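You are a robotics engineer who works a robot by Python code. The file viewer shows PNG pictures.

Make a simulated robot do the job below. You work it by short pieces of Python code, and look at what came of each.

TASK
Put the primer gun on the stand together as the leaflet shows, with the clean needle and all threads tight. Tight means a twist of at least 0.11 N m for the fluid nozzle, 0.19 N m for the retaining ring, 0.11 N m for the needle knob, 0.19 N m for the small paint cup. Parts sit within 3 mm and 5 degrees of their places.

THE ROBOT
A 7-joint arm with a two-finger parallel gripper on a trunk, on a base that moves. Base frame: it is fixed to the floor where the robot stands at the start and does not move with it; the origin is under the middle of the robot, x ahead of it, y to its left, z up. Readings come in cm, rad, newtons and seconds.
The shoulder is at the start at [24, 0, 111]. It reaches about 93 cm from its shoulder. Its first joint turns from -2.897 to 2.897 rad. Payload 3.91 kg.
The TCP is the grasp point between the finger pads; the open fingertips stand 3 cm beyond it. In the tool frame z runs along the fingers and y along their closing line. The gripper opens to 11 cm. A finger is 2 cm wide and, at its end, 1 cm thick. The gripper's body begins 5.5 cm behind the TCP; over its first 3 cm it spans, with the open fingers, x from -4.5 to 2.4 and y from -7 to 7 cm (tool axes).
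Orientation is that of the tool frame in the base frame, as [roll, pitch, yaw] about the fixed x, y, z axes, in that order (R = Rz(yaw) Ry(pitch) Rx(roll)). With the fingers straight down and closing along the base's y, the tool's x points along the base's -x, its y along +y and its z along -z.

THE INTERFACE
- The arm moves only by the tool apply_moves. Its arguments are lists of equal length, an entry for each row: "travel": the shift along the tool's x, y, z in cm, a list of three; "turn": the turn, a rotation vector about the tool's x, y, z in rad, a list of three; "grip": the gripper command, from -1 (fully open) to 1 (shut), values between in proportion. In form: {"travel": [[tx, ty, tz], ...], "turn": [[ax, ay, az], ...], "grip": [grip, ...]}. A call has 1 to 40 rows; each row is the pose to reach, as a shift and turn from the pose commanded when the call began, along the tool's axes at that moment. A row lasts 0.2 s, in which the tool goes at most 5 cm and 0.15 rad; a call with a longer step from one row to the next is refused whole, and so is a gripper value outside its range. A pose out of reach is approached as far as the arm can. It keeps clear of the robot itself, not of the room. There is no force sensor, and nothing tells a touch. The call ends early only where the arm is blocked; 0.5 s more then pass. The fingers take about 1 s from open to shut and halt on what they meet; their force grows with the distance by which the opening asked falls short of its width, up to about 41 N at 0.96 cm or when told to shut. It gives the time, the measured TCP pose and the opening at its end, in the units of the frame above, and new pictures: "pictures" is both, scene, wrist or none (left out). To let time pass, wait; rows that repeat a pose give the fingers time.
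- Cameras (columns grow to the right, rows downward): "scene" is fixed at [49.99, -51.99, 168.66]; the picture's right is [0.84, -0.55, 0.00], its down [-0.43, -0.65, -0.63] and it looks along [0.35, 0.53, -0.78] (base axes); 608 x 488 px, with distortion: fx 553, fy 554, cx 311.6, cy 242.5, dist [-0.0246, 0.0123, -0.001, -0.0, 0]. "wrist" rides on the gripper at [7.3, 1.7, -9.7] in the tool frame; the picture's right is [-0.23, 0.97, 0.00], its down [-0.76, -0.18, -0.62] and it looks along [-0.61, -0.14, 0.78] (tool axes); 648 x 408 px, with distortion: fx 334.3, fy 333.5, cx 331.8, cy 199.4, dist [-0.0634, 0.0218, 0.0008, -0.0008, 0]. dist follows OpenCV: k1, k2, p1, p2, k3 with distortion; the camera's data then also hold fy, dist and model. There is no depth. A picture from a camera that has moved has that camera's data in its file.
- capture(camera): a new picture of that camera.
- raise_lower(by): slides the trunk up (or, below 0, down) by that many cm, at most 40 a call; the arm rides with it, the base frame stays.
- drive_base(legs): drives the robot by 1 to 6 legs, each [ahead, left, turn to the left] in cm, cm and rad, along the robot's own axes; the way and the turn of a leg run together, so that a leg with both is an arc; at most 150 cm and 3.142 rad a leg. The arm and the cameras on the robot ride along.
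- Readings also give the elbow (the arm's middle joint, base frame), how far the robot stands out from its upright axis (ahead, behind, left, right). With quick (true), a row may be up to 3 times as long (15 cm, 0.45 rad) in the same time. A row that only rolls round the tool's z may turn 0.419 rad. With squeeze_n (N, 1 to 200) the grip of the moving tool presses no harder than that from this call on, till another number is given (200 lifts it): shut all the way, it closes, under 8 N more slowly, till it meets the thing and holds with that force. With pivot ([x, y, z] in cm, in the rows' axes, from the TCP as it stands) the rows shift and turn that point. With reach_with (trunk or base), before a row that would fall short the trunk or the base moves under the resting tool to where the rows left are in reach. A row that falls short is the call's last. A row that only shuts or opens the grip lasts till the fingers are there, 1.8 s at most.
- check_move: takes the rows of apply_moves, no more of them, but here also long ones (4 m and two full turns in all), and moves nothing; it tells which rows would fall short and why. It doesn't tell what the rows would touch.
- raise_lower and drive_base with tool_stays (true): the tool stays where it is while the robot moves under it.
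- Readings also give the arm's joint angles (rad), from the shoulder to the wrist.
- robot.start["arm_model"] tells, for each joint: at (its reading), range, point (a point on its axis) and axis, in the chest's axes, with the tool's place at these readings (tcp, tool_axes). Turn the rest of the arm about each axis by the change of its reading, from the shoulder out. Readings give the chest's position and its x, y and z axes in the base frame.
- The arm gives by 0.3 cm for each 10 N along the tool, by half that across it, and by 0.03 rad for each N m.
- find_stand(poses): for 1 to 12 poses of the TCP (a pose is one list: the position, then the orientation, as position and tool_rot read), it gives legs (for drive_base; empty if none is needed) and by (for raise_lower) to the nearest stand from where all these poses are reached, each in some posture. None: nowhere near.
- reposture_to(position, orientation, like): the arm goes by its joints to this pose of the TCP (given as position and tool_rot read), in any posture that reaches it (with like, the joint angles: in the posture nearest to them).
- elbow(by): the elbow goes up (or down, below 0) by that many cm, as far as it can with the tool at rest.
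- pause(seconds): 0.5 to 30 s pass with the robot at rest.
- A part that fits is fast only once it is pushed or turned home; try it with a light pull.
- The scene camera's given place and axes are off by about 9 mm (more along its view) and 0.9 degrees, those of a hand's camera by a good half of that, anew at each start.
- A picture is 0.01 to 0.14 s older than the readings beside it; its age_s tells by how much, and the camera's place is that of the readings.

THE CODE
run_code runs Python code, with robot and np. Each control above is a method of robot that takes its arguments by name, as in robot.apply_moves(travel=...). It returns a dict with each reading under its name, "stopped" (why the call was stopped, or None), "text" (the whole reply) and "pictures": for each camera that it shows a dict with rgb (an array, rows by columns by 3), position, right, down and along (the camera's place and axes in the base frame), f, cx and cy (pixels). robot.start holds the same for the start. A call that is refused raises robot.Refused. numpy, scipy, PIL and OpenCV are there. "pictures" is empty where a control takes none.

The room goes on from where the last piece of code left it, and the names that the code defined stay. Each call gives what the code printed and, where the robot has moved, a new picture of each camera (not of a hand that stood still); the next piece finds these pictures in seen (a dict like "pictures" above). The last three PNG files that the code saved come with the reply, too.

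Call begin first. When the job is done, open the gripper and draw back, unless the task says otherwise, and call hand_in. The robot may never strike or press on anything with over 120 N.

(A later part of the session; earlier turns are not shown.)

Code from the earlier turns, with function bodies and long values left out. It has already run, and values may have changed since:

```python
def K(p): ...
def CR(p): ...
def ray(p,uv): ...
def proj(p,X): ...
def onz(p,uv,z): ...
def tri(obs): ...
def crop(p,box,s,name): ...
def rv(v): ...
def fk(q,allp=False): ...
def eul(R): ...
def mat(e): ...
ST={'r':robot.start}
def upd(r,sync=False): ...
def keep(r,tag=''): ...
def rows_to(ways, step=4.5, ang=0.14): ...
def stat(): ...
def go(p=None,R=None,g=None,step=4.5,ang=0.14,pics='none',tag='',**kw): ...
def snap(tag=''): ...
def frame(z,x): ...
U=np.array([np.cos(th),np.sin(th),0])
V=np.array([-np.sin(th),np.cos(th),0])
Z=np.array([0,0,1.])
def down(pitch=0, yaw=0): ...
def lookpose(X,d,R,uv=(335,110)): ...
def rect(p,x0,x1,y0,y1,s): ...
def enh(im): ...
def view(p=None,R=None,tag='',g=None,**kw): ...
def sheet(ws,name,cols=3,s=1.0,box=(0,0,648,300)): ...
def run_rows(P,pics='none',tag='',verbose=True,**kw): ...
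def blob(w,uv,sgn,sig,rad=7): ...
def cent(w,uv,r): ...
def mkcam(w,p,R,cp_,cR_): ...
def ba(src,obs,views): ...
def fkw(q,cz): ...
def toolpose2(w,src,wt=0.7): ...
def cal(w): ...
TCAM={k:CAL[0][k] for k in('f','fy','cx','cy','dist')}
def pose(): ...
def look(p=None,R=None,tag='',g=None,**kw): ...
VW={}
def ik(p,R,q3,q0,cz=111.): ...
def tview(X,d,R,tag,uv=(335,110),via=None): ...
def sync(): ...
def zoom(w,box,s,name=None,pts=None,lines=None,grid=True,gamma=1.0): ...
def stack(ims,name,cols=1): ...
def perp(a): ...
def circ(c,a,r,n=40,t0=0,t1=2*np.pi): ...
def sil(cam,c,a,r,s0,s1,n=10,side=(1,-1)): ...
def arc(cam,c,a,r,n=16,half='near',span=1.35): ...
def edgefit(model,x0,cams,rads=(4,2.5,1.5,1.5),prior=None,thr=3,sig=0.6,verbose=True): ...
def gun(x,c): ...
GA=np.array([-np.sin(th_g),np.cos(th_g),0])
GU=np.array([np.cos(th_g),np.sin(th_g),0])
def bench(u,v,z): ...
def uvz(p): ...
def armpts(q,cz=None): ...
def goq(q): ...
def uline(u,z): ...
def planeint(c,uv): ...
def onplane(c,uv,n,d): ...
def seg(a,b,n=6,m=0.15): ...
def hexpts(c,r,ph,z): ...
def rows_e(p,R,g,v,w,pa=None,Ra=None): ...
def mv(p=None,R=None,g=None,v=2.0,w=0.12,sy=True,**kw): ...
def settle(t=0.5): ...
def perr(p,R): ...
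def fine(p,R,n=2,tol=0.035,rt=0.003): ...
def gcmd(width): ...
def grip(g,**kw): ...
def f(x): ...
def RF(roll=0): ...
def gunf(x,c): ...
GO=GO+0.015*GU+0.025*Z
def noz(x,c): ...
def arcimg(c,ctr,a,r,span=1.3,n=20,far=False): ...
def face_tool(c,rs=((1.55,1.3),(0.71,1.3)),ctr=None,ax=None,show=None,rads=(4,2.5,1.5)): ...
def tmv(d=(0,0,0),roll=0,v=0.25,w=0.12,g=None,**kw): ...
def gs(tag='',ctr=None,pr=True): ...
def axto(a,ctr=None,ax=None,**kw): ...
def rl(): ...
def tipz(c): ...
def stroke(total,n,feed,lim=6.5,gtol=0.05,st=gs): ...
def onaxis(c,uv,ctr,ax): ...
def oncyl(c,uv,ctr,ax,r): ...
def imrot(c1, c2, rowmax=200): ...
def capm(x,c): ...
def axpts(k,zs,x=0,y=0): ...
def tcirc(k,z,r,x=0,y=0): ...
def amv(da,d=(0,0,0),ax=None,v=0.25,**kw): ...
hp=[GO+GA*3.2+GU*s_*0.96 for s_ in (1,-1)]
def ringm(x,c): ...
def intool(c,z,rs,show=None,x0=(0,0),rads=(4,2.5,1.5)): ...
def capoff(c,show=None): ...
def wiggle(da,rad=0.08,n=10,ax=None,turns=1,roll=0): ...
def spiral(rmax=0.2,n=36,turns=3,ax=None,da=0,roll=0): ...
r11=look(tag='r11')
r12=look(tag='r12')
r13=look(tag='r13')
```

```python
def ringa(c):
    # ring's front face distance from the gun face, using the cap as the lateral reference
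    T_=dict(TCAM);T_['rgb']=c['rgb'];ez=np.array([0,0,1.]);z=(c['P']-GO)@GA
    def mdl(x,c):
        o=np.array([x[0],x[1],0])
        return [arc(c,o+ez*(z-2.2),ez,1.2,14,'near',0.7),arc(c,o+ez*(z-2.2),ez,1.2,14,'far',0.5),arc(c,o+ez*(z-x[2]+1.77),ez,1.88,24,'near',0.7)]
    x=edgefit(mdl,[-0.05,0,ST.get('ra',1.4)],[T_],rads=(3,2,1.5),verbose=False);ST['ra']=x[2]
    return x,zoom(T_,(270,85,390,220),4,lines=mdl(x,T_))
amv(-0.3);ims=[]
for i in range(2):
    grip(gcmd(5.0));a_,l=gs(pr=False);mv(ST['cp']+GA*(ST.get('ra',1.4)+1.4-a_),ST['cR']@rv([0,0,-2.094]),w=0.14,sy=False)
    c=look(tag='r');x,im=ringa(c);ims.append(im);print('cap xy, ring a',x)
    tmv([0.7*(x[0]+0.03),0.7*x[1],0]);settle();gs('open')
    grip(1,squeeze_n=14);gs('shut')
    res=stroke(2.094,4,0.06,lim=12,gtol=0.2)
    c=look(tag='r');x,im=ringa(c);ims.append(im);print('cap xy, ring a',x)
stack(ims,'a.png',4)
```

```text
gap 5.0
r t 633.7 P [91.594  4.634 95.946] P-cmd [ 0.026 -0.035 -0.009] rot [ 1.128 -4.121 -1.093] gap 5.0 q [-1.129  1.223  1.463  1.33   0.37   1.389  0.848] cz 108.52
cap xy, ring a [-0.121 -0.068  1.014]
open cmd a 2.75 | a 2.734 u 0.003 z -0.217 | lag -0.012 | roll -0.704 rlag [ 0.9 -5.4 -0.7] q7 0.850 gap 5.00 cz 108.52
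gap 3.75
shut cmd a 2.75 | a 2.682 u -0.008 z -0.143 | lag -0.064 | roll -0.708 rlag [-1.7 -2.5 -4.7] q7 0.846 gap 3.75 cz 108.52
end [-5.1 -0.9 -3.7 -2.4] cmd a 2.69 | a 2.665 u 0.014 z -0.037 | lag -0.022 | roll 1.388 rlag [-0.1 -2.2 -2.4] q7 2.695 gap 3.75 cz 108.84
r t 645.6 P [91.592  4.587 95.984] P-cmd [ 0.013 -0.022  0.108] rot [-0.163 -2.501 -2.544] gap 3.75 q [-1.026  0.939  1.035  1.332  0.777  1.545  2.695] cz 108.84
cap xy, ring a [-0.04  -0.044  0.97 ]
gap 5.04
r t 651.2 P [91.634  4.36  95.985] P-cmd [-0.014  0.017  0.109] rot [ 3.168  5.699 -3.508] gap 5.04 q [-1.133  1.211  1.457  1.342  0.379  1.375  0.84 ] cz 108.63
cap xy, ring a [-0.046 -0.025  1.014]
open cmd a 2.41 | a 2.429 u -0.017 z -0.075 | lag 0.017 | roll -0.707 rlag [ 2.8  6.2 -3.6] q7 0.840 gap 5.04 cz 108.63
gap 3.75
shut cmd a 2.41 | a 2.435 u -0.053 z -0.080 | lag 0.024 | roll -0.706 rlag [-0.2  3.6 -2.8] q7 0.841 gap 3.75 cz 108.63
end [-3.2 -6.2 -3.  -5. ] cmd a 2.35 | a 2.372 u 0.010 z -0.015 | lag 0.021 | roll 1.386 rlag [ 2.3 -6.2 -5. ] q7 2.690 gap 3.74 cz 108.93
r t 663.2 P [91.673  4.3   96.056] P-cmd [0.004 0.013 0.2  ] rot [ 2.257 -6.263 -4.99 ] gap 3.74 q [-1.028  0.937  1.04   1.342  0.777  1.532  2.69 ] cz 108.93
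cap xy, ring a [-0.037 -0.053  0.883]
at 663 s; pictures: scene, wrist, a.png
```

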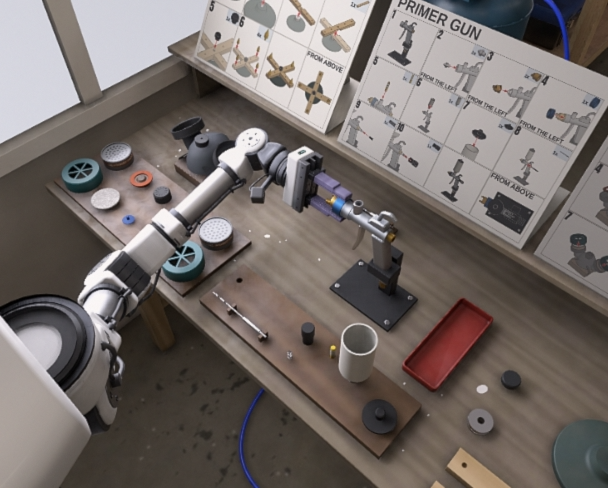

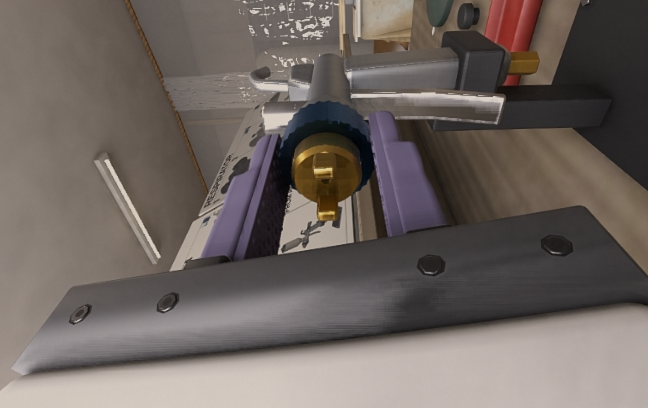

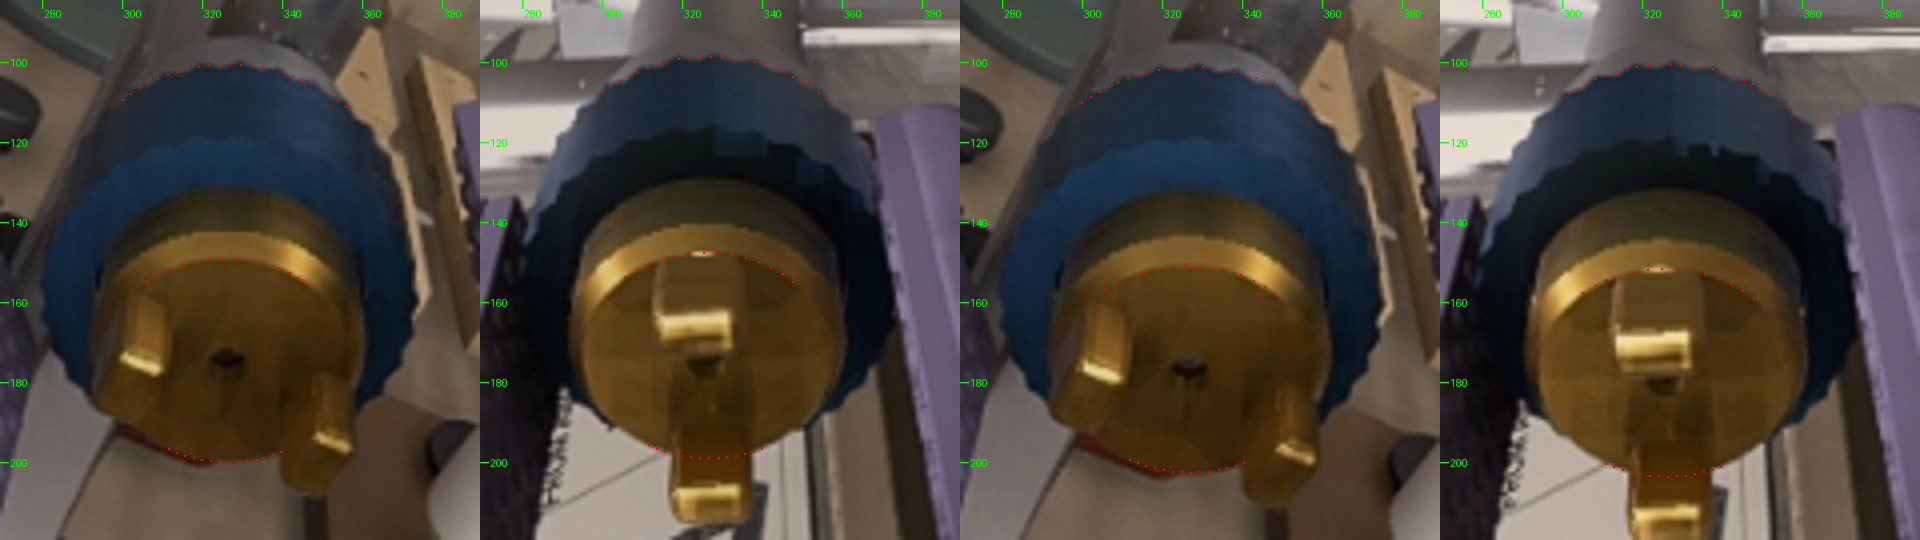

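```python
def qlook(tag='q'):
    import io,contextlib
    with contextlib.redirect_stdout(io.StringIO()): return look(tag=tag)
def qgrip(g,**kw):
    run_rows([(ST['cp'],ST['cR'],g)],verbose=False,**kw);settle();return ST['r']['finger_gap']
def ringstrokes(n):
    ims=[]
    for i in range(n):
        qgrip(gcmd(5.0));a_,l=gs(pr=False);mv(ST['cp']+GA*(2.35-a_),ST['cR']@rv([0,0,-2.094]),w=0.14,sy=False)
        c=qlook();x,im=ringa(c);r0=rl()
        tmv([0.6*(x[0]+0.05),0.6*(x[1]+0.02),0])
        gp=qgrip(1,squeeze_n=14)
        if gp>3.9: settle(1.0);print('late',gp,ST['r']['finger_gap'])
        print(i,'start',x,'free rlag %.1f'%r0,end=' ')
        res=stroke(2.094,4,0.05,lim=9.5,gtol=0.2)
        c=qlook();x,im=ringa(c);ims.append(im)
        if res: break
    stack(ims,'a.png',4);return res
res=ringstrokes(8)
```

```text
0 start [-0.065  0.025  0.918] free rlag -5.7 end [-2.5 -0.9 -4.  -1.4] cmd a 2.32 | a 2.361 u 0.058 z -0.089 | lag 0.040 | roll 1.389 rlag [ 0.2 -4.6 -1.4] q7 2.691 gap 3.72 cz 108.76
1 start [-0.063  0.028  0.817] free rlag -1.1 end [-5.9 -5.1 -7.7 -6.2] cmd a 2.38 | a 2.415 u 0.022 z 0.010 | lag 0.032 | roll 1.384 rlag [ 0.5 -3.7 -6.2] q7 2.684 gap 3.73 cz 108.75
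2 start [-0.025 -0.049  0.858] free rlag -6.4 end [-4.5 -2.4 -2.6 -4.5] cmd a 2.25 | a 2.206 u 0.006 z -0.059 | lag -0.039 | roll 1.386 rlag [-0.8 -5.3 -4.5] q7 2.686 gap 3.71 cz 108.60
3 start [-0.101  0.025  0.729] free rlag -5.8 end [-4.8 -2.5 -5.1 -3. ] cmd a 2.32 | a 2.258 u -0.010 z -0.002 | lag -0.062 | roll 1.388 rlag [-2. -5. -3.] q7 2.679 gap 3.75 cz 108.79
4 start [-0.017 -0.034  0.738] free rlag -5.9 end [-6.2 -6.1 -5.  -5.7] cmd a 2.36 | a 2.369 u 0.033 z -0.081 | lag 0.006 | roll 1.385 rlag [-0.2 -3.5 -5.7] q7 2.684 gap 3.74 cz 108.68
5 start [-0.044 -0.012  0.629] free rlag -2.0 RESIST at 4/4 [ -8.1  -2.   -4.  -15.4] cmd a 2.29 | a 2.300 u 0.009 z -0.091 | lag 0.006 | roll 1.375 rlag [  0.2  -3.2 -15.4] q7 2.670 gap 3.76 cz 108.76
at 767 s; pictures: scene, wrist, a.png
```

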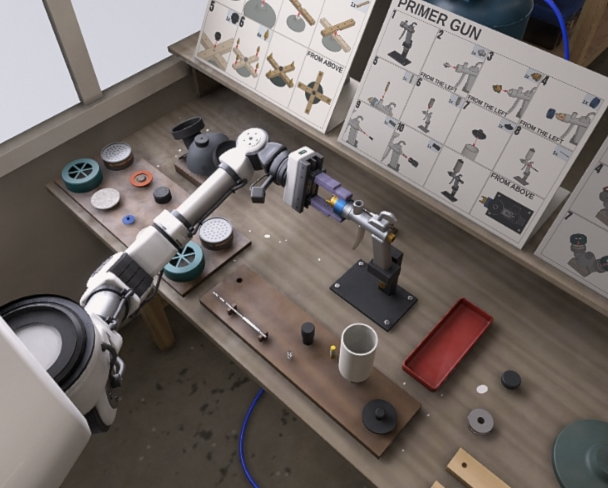

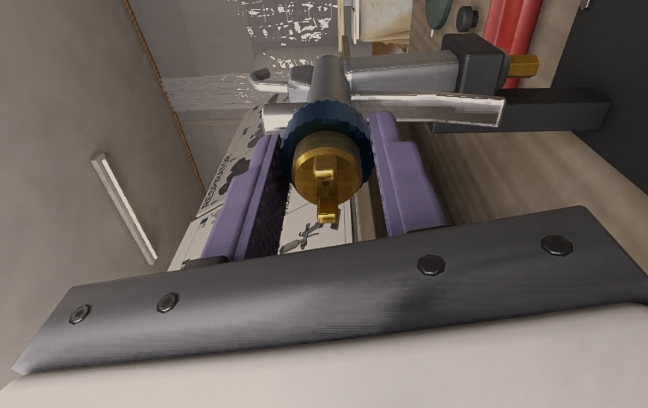

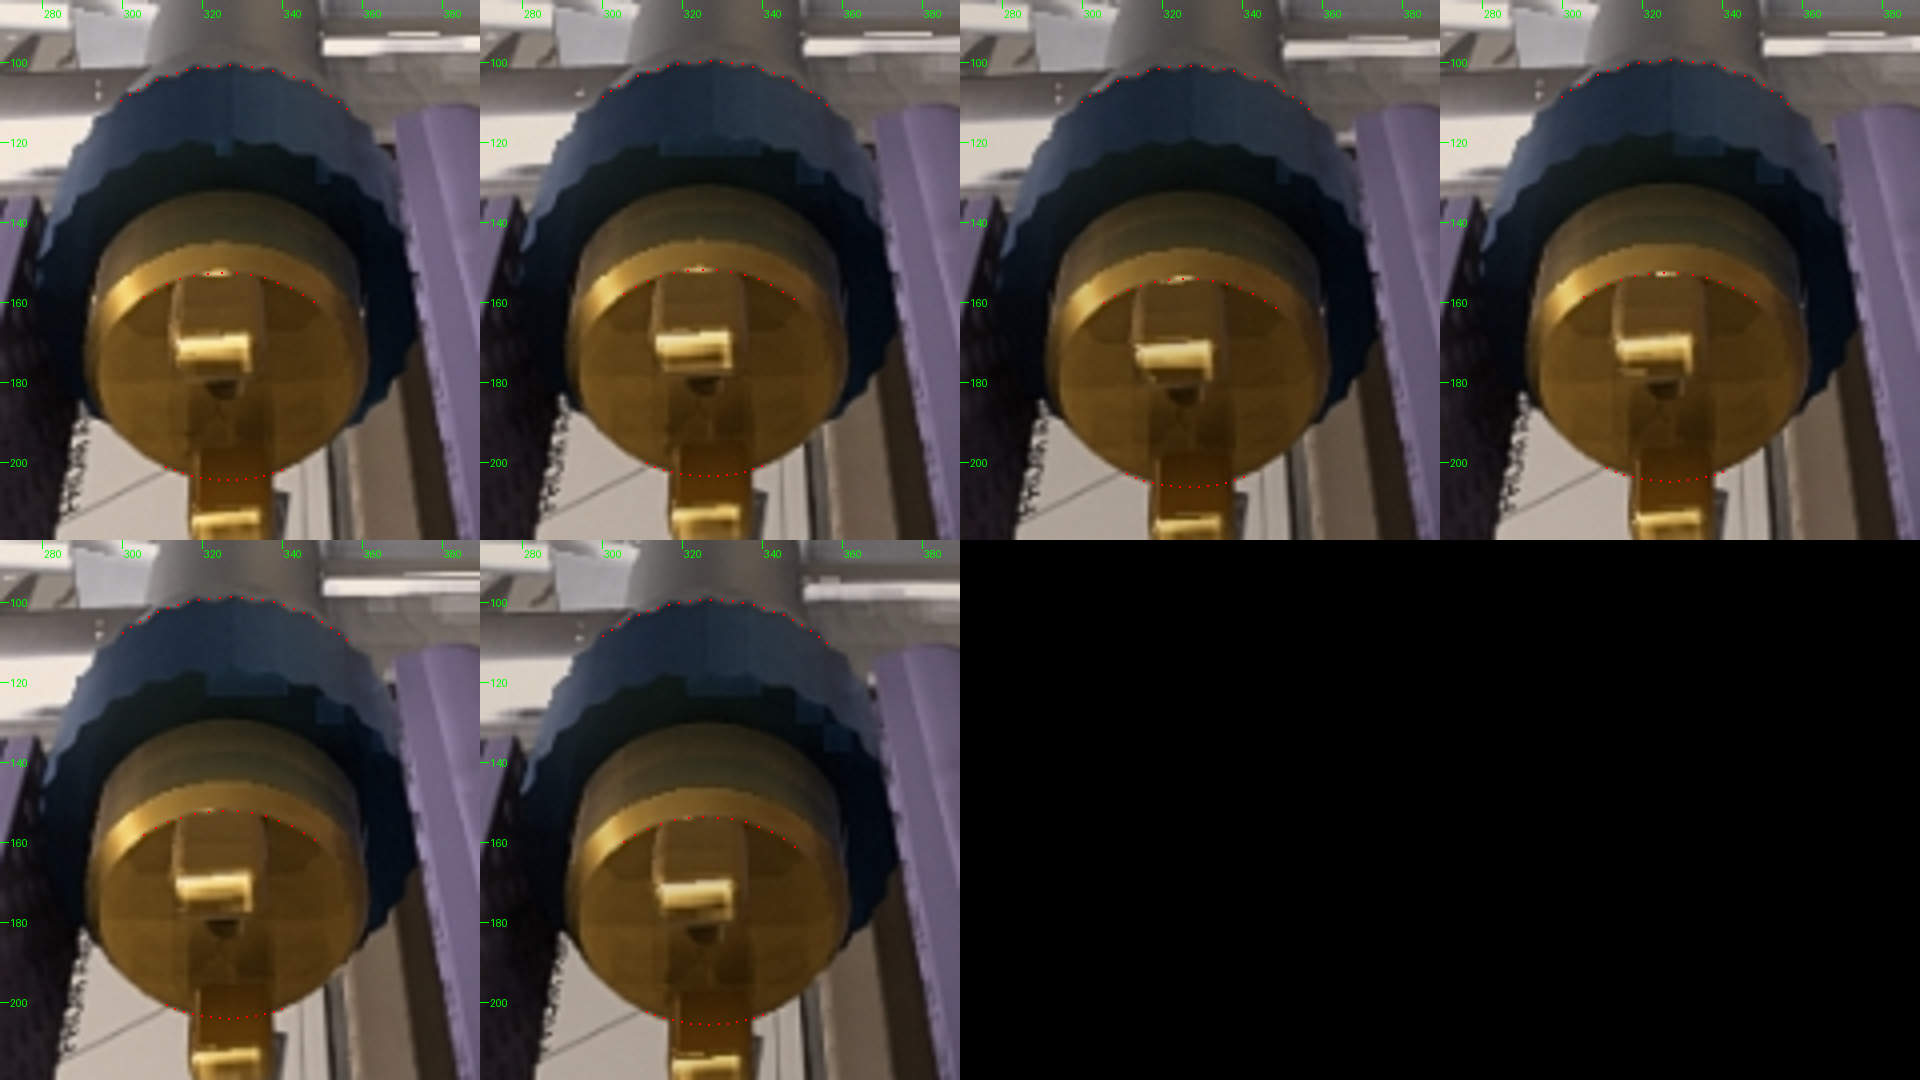

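```python
prev=qlook();qgrip(gcmd(5.0));c=qlook();w_=imrot(prev,c);print('springback',w_,w_[2]/30)
a_,l=gs(pr=False);mv(ST['cp']+GA*(2.35-a_),ST['cR']@rv([0,0,-1.6]),w=0.14,sy=False)
c=qlook();x,im=ringa(c);tmv([0.6*(x[0]+0.05),0.6*(x[1]+0.02),0]);prev=qlook();gs('free')
def tighten(sq,target,step=0.02,n=12,st=gs):
    prev=qlook();qgrip(1,squeeze_n=sq);c=qlook();acc=imrot(prev,c)[2];prev=c;print('on closing %.1f'%acc)
    for k in range(n):
        tmv(roll=step);c=qlook();acc+=imrot(prev,c)[2]-step*1000;prev=c;st('%d imlag %.1f'%(k,acc))
        if acc<-target: break
    return c
c1=tighten(22,12)
qgrip(gcmd(5.0));c2=qlook();w_=imrot(c1,c2);print('springback',w_,w_[2]/30)
stack([zoom(k,(270,85,390,220),5) for k in (prev,c1,c2)],'a.png',3)
```

```text
springback [ 0.283  0.587 11.09 ] 0.3696698616694695
free cmd a 2.34 | a 2.319 u -0.009 z -0.145 | lag -0.022 | roll -0.214 rlag [-1.7 -2.9 -4.7] q7 1.243 gap 4.94 cz 108.67
on closing -0.4
0 imlag -15.1 cmd a 2.34 | a 2.287 u -0.028 z -0.161 | lag -0.055 | roll -0.208 rlag [ -3.7  -2.8 -18.7] q7 1.248 gap 3.75 cz 108.67
springback [-0.232  0.601 12.557] 0.4185681333722545
at 779 s; pictures: scene, wrist, a.png
```

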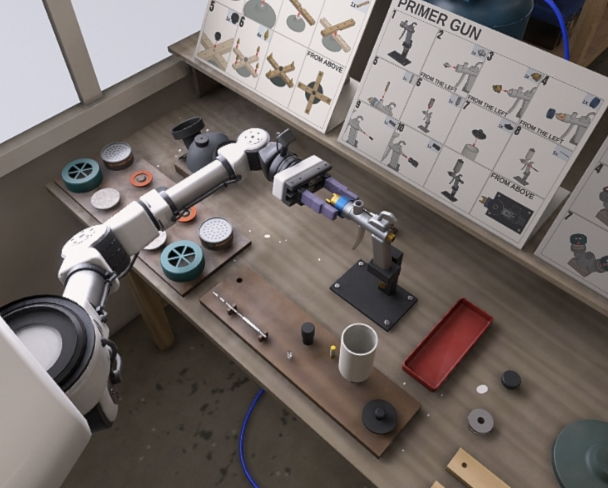

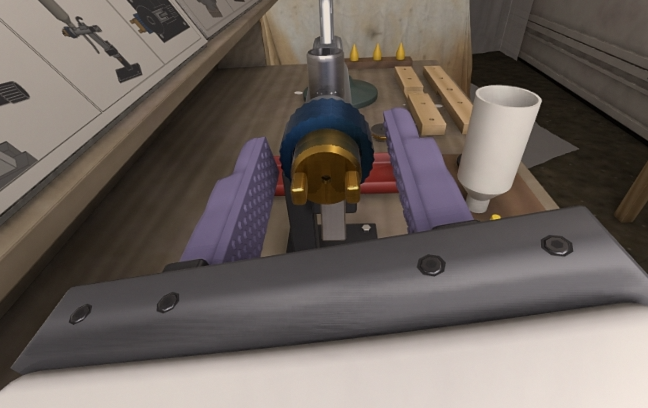

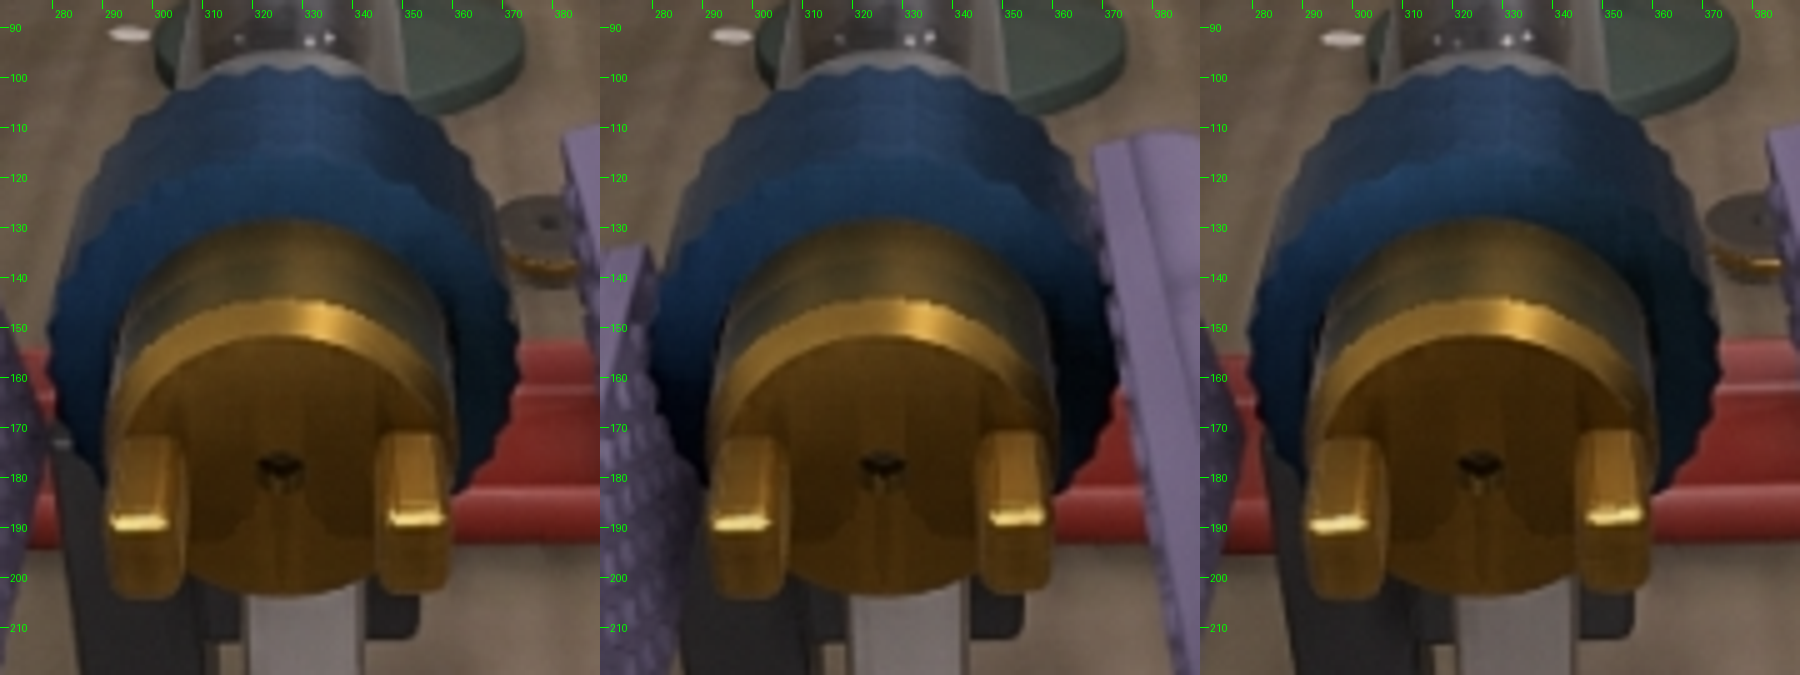

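```python
amv(5.0,v=0.6)
mv(GO+GA*10-GU*4.5,rv(Z*0.5)@RF(1.0),g=gcmd(8),v=1.0,w=0.08)
a=look(tag='side3')
zoom(a,(260,10,400,140),7,'a.png',lines=[circ(GO+GA*0.72,GA,1.9),circ(GO+GA*2.2,GA,1.2),circ(GO-GA*1.05,GA,1.9)],pts=hp)
mv(GO+GA*12+Z*5,rv(U*0.5)@RF(0.3),v=1.5)
mv(bench(76,-14,102),down(0)@rv([0,0,-0.8]),g=gcmd(3.0),v=2.5)
r=robot.raise_lower(by=4,tool_stays=True);upd(r,True);sync();print(r['text'])
```

```text
side3 t 785.9 P [85.363 10.517 96.006] P-cmd [-0.006 -0.026 -0.035] rot [ 0.701  2.929 -3.182] gap 8.04 q [-1.491  0.796  1.194  1.749  0.946  1.162  2.138] cz 108.75
time_s: 792.4
position: [77.15, 5.61, 102.05]
tool_rot: [-3.138, -0.005, -2.088]
finger_gap: 3.01
joint angles: [-1.316, 1.759, 1.41, 2.082, 1.323, 1.613, 1.552]
elbow: [44.48, 20.94, 120.01]
trunk travel left (down, up): [-64.2, 4.0]
robot x, y, heading: [17.74, -20.5, 0.249]
stands out: [69.7, 34.0, 40.4, 34.0]
chest position: [31.23, -16.73, 112.69]
chest axes: [[0.9684, 0.2495, 0.0001], [-0.2495, 0.9684, 0.0], [-0.0001, -0.0001, 1.0]]
at 792 s; pictures: scene, wrist, a.png
```

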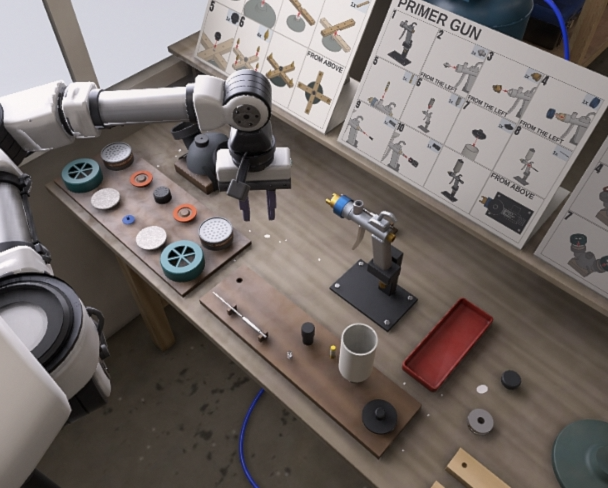

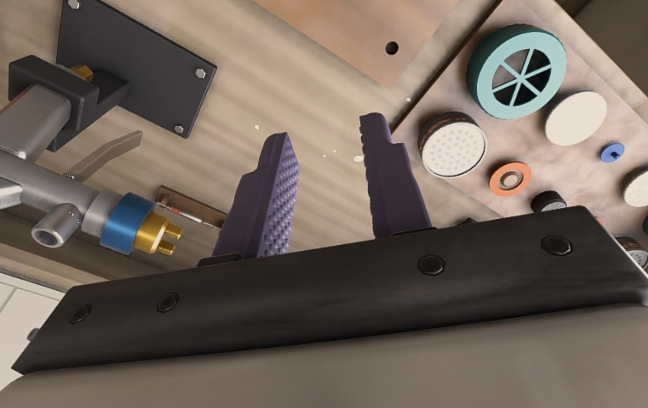

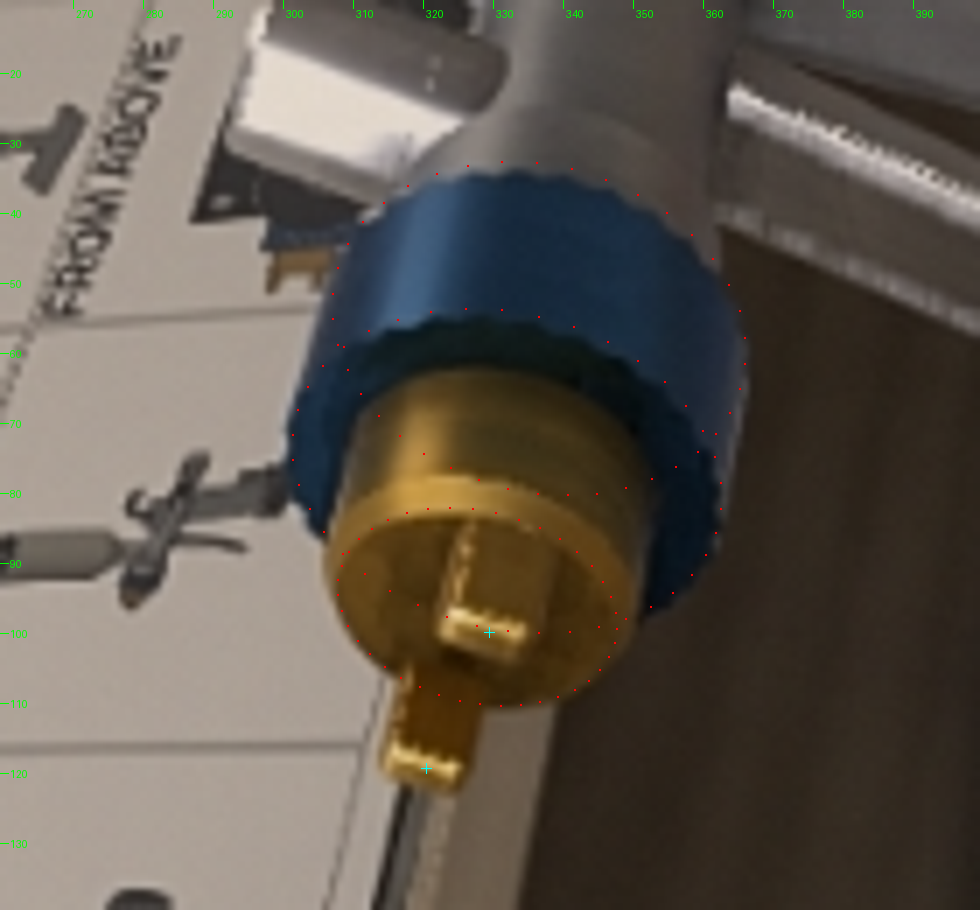

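```python
R=down(0)@rv([0,0,-0.2])
mv(lookpose(bench(73,-30,80),30,R),R,g=gcmd(9),v=2);s1=look(tag='s1');print(uvz(s1['P']))
mv(lookpose(bench(72,-43,82),30,R),R,v=2);s2=look(tag='s2');print(uvz(s2['P']))
R=down(0.35)@rv([0,0,-0.2])
mv(lookpose(bench(74,-36,83),30,R)+Z*1,R,v=1.5,w=0.08);s3=look(tag='s3');print(uvz(s3['P']))
zoom(s1,(160,0,500,230),4,'a.png');zoom(s2,(160,0,500,230),4,'b.png');zoom(s3,(160,0,500,230),4,'c.png')
```

```text
s1 t 795.8 P [ 73.703 -12.2    97.275] P-cmd [-0.014 -0.018 -0.004] rot [-1.967 -0.366 -0.745] gap 8.97 q [-1.014  1.726  1.466  2.381  1.388  1.532  1.569] cz 112.68
[ 68.303 -30.26   97.275]
s2 t 798.5 P [ 75.978 -25.052  99.343] P-cmd [-0.025 -0.033  0.064] rot [-2.106 -0.973 -0.133] gap 8.97 q [-0.599  1.794  1.463  2.25   1.33   1.515  1.285] cz 112.68
[ 67.288 -43.273  99.343]
NOTE None {'out of reach, approached as far as the arm can': 'row 6 (row 6: joint 4 at its end (1 is at the shoulder); short by 0.4 cm and 0.017 rad)'}
t 800.2 p [ 71.94 -20.43  98.8 ] err [ 1.215 -1.276  0.173] rerr [-0.016  0.077  0.003] gap 8.97 q [-0.785  1.857  1.426  2.56   1.56   1.471  1.136]
Traceback (most recent call last):
  File "code83", line 6, in <module>
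    mv(lookpose(bench(74,-36,83),30,R)+Z*1,R,v=1.5,w=0.08);s3=look(tag='s3');print(uvz(s3['P']))
    ~~^^^^^^^^^^^^^^^^^^^^^^^^^^^^^^^^^^^^^^^^^^^^^^^^^^^^
  File "code38", line 12, in mv
    return run_rows(rows_e(p,R,g,v,w),verbose=False,**kw)
  File "code14", line 15, in run_rows
    raise RuntimeError('move ended short')
RuntimeError: move ended short
at 800 s; pictures: scene, wrist
```

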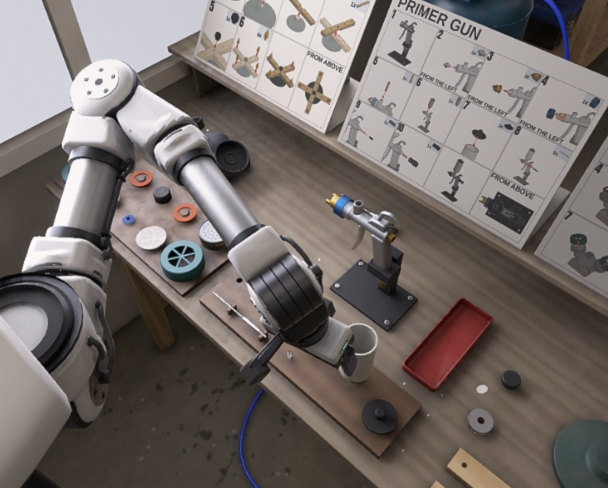

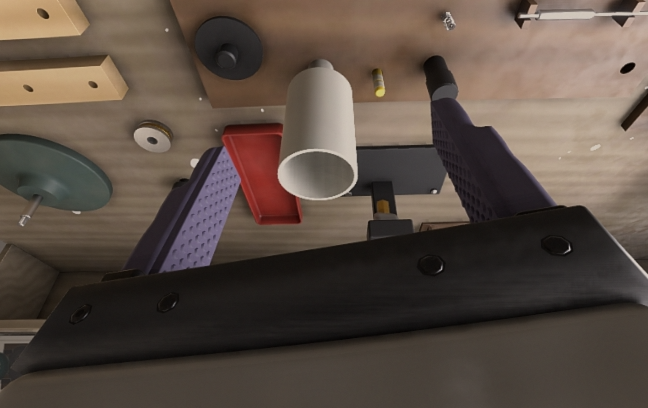

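```python
sync();s3=look(tag='s3')
zoom(s1,(160,0,500,230),4,'a.png');zoom(s2,(160,0,500,230),4,'b.png');zoom(s3,(160,0,500,230),4,'c.png')
```

```text
s3 t 800.7 P [ 71.91  -20.445  98.801] P-cmd [ 0.037 -0.008  0.008] rot [ 0.12  -0.125 -0.509] gap 8.97 q [-0.785  1.857  1.426  2.559  1.56   1.471  1.136] cz 112.68
at 801 s; pictures: scene, wrist, a.png, b.png, c.png
```

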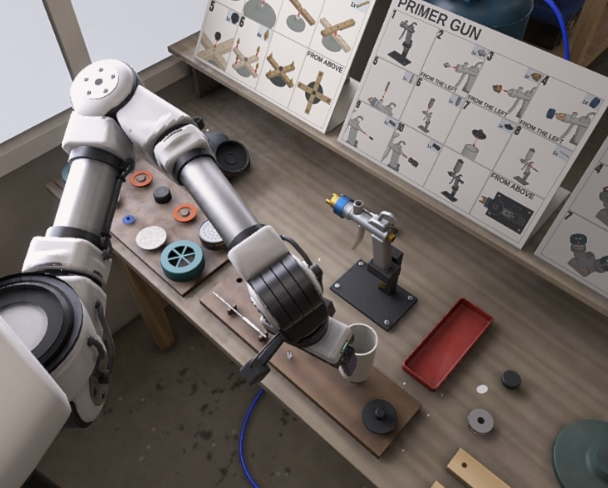

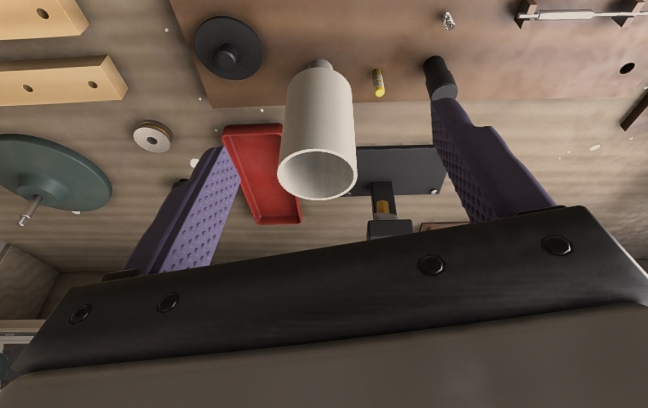

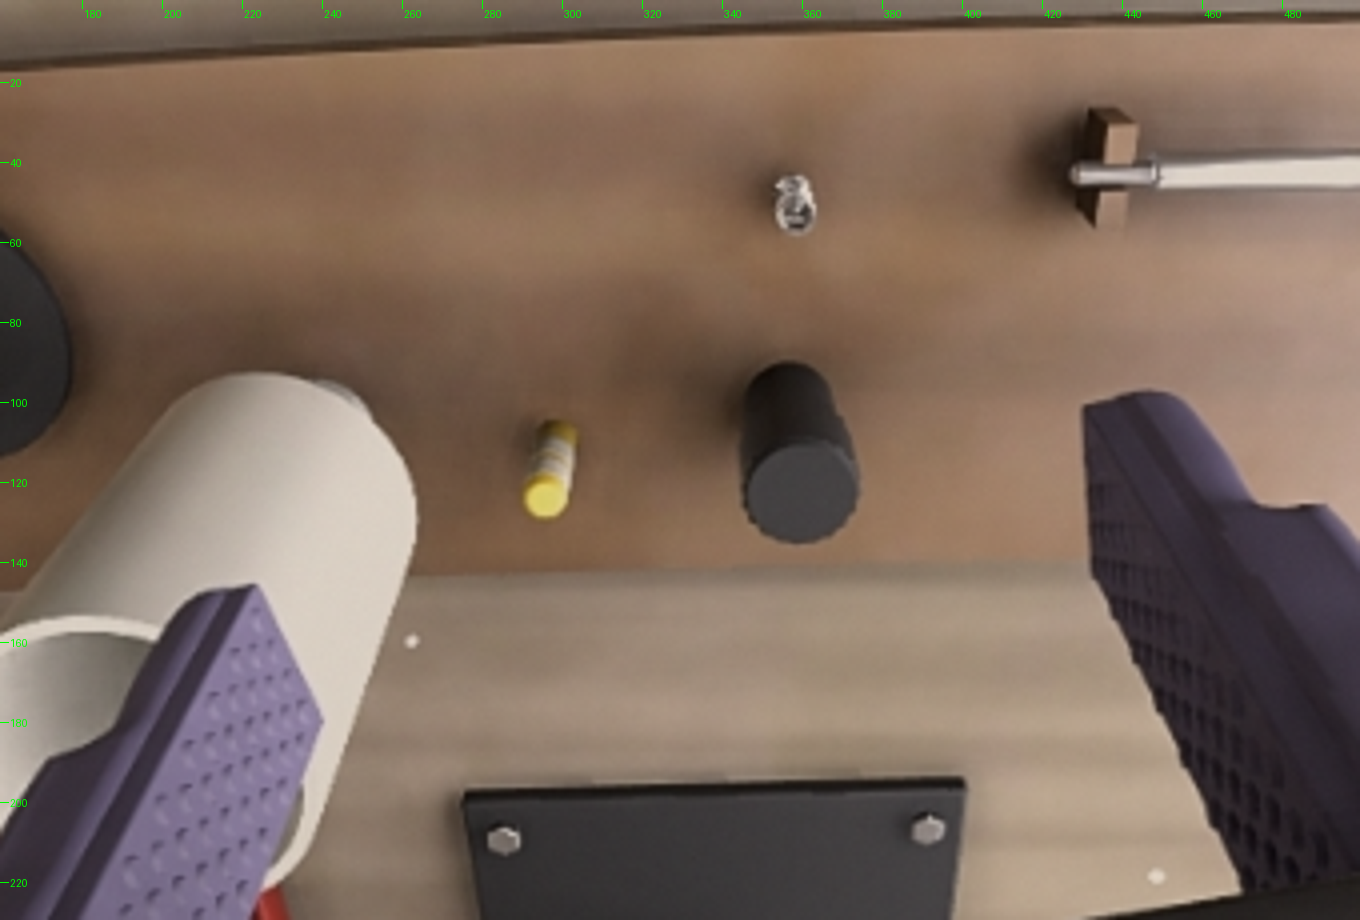

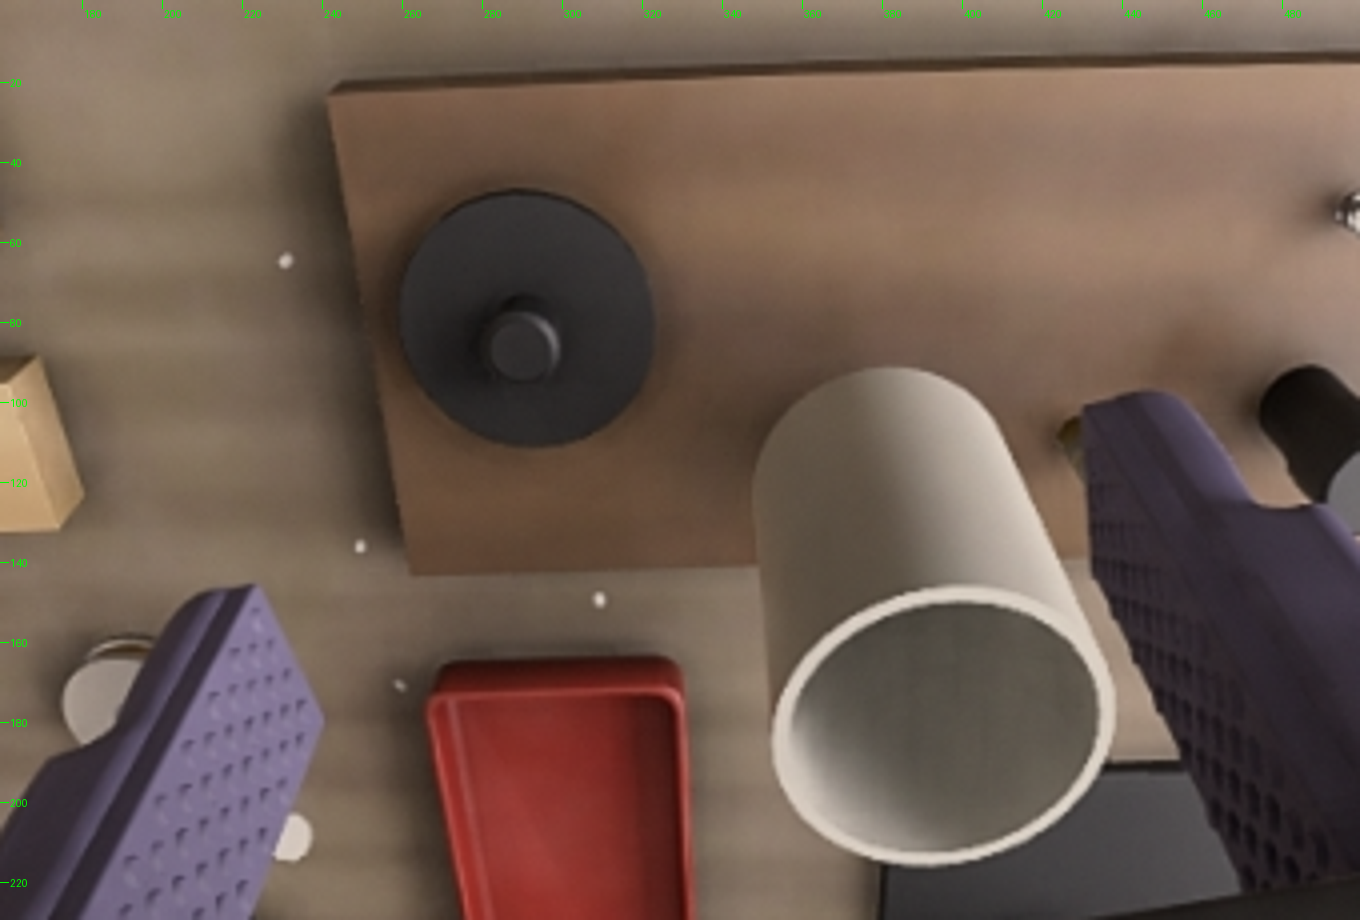

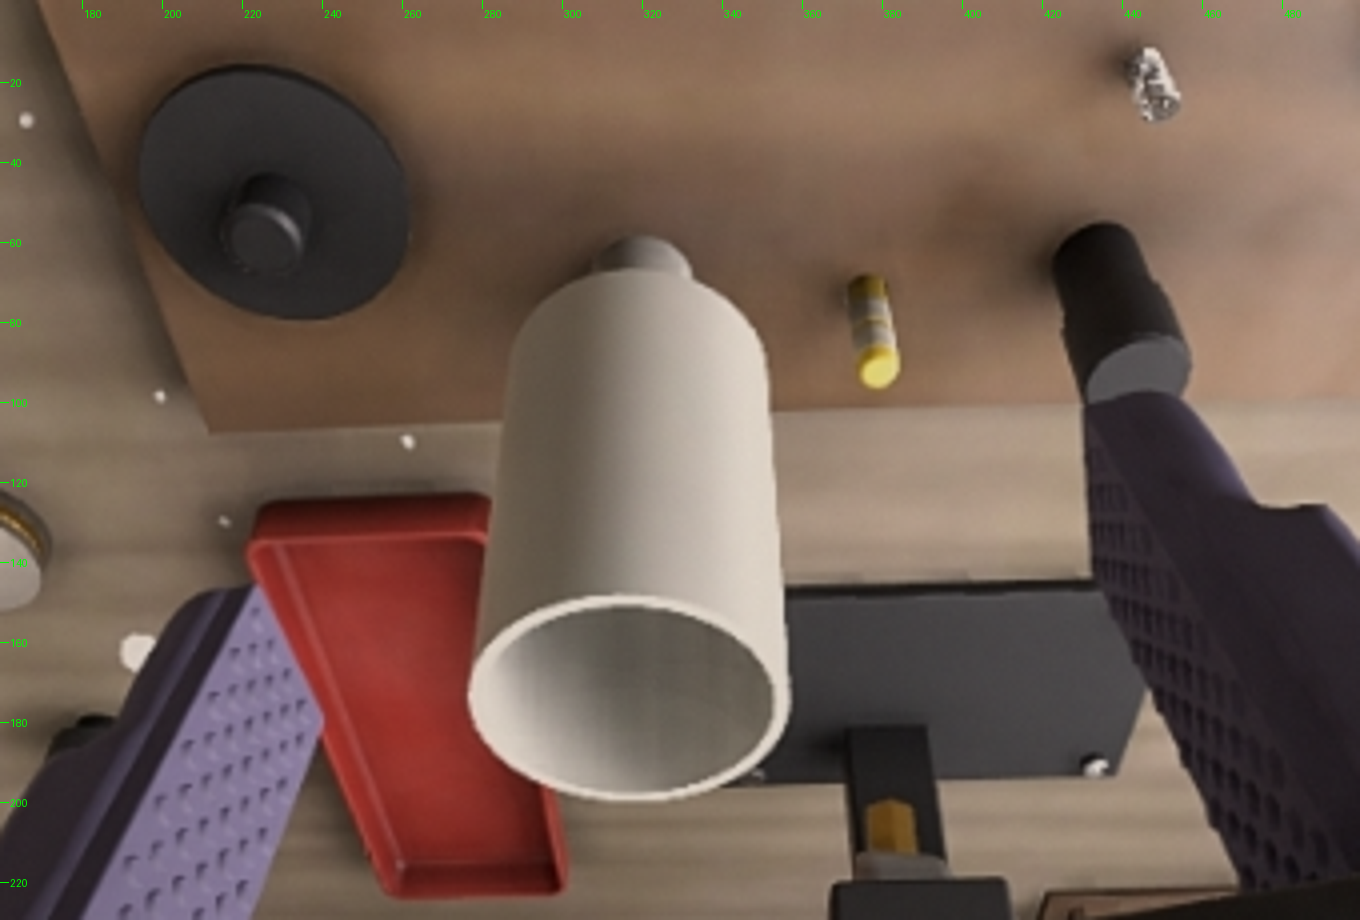

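```python
def box(c,X,hw=50,hh=50):
    u=proj(c,X)[0];return (int(u[0]-hw),int(u[1]-hh),int(u[0]+hw),int(u[1]+hh))
X,e=tri([(s2,(395,181)),(s3,(317,173.5))]);print('cup top',X,e)
def cupm(x,c):
    o=np.array([x[0],x[1],0]);ro,ri,zt,zs,rn,zb=x[2:8]
    L=sil(c,o,Z,ro,zs+0.5,zt-0.5,10)
    if c['tag'] in('s2','s3','fr1'): L+=[circ(o+Z*zt,Z,ri,30),arc(c,o+Z*zt,Z,ro,14,'far',1.3)]
    if c['tag'] in('s2','s3'): L+=[arc(c,o+Z*zs,Z,ro,14,'near',1.2)]
    if c['tag'] in('s3','fr1'): L+=[arc(c,o+Z*zb,Z,rn,10,'near',1.2)]
    return L
cs=[s2,s3,VW['fr1']]
xcup=edgefit(cupm,[X[0],X[1],2.75,2.55,X[2],81.6,1.1,77.72],cs,rads=(6,4,2.5,1.5),prior=lambda x:np.array([(x[7]-77.72)*30]))
stack([zoom(c,box(c,[X[0],X[1],85],55,90),4,lines=cupm(xcup,c)) for c in cs],'a.png',3)
X,e=tri([(s1,(295.7,123.5)),(s3,(378.6,91.7)),(VW['r2'],(37,207))]);print('filter top',X,e)
def cylm(x,c,top=True):
    o=np.array([x[0],x[1],0]);r,zt,zb=x[2:5]
    return sil(c,o,Z,r,zb+0.3,zt-0.3,10)+[arc(c,o+Z*zt,Z,r,10,'far',1.3),arc(c,o+Z*zb,Z,r,10,'near',1.2)]
cs=[s1,s3,VW['r2'],VW['r1'],VW['fr1']]
xf=edgefit(cylm,[X[0],X[1],0.45,X[2],77.72],cs)
stack([zoom(c,box(c,[X[0],X[1],79.3],42,40),5,lines=cylm(xf,c)) for c in cs],'b.png',3)
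```

```text
cup top [ 80.912 -19.31   90.739] [array([-0.2, -0.2]), array([0.2, 0.2])]
fit [ 80.821 -19.345   2.9     2.901  91.148  81.594   1.34   77.715] med 0.28203428181271606 n 226 / 241
filter top [ 80.03  -13.846  80.446] [array([0.3, 1.3]), array([0.1, 0.1]), array([-1.3, -2.7])]
fit [ 79.854 -13.878   0.452  80.736  77.515] med 0.32485643849906715 n 163 / 200
at 801 s; pictures: a.png, b.png
```

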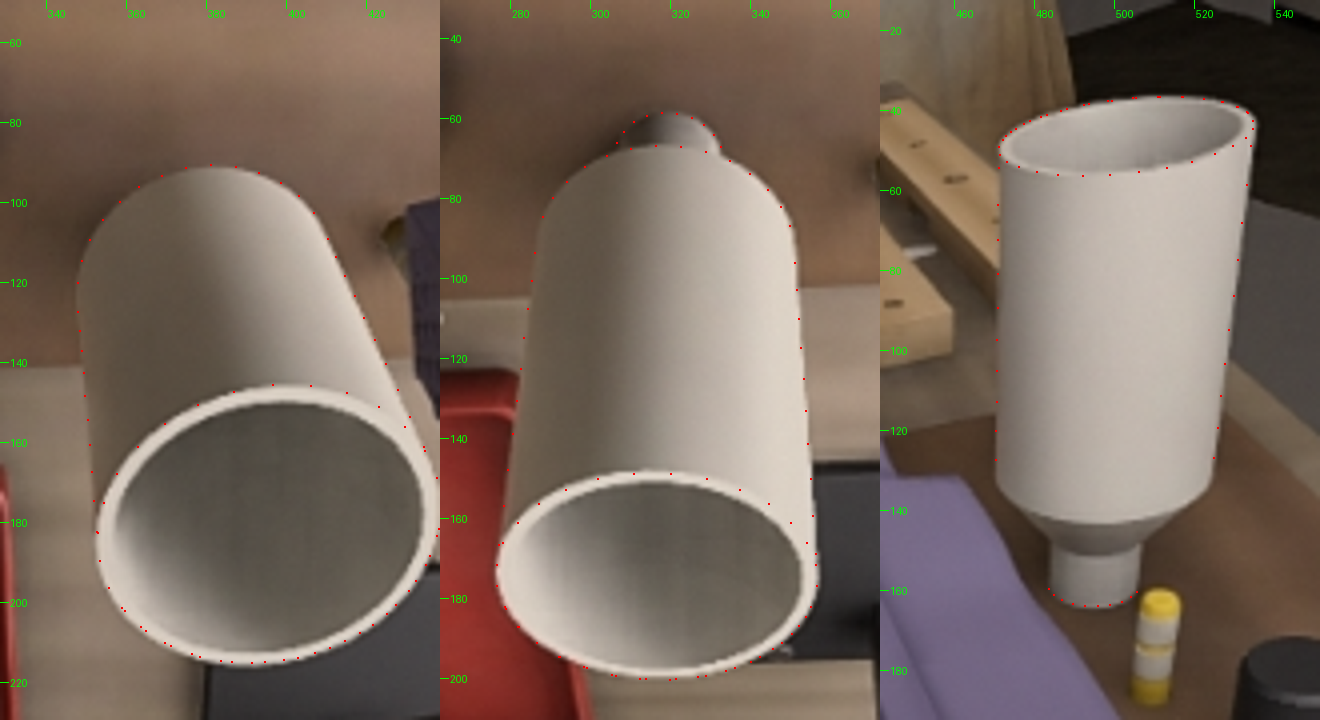

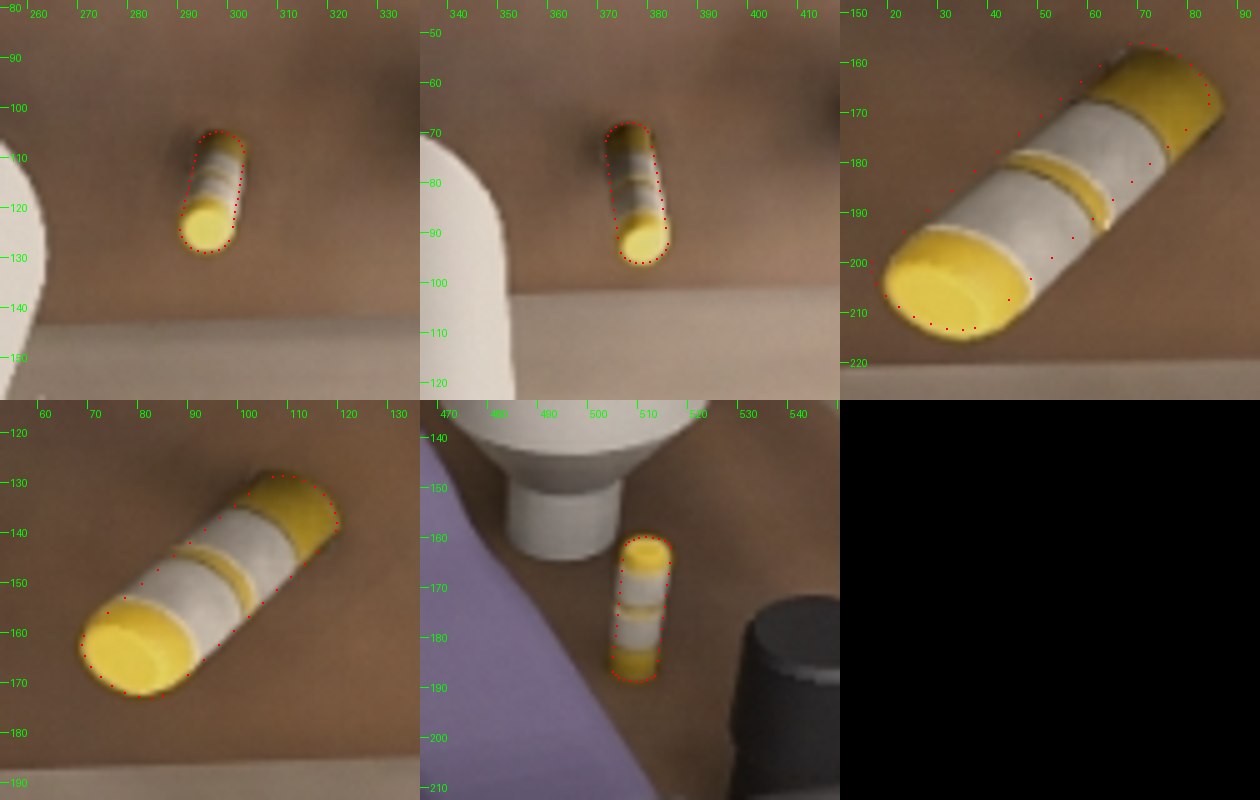

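```python
tl=np.radians(33);Rt=frame(-V*np.sin(tl)-Z*np.cos(tl),Z)
FL=np.array([79.86,-13.87,80.2]);pF=FL-Rt@np.array([0,0,2.3]);print(uvz(pF))
mv(bench(73,-24,100),down(0)@rv([0,0,-0.8]),g=gcmd(2.6),v=1.5)
mv(pF+Z*12+V*2,Rt,v=1.5,w=0.1)
mv(pF+Z*3+V*1,Rt,v=1.0);fine(pF+Z*3+V*1,Rt,n=1)
f1=look(tag='f1');print(uvz(np.array(ST['r']['elbow'])))
zoom(f1,(270,70,390,190),7,'a.png',lines=[circ([*FL[:2],80.75],Z,0.45),circ([*FL[:2],77.7],Z,0.45)])
```

```text
[ 73.846 -32.166  82.129]
fine [ 0.035 -0.047 -0.117] [0.283 0.596 4.672] q [-1.227  1.381  1.77   2.187  1.489  1.052  0.682] cz 112.42
f1 t 811.1 P [ 79.335 -11.754  85.009] P-cmd [-0.002 -0.083 -0.072] rot [-0.076 -2.304 -0.092] gap 2.56 q [-1.227  1.381  1.77   2.187  1.489  1.052  0.682] cz 112.42
[ 51.216   7.891 104.76 ]
at 811 s; pictures: scene, wrist, a.png
```

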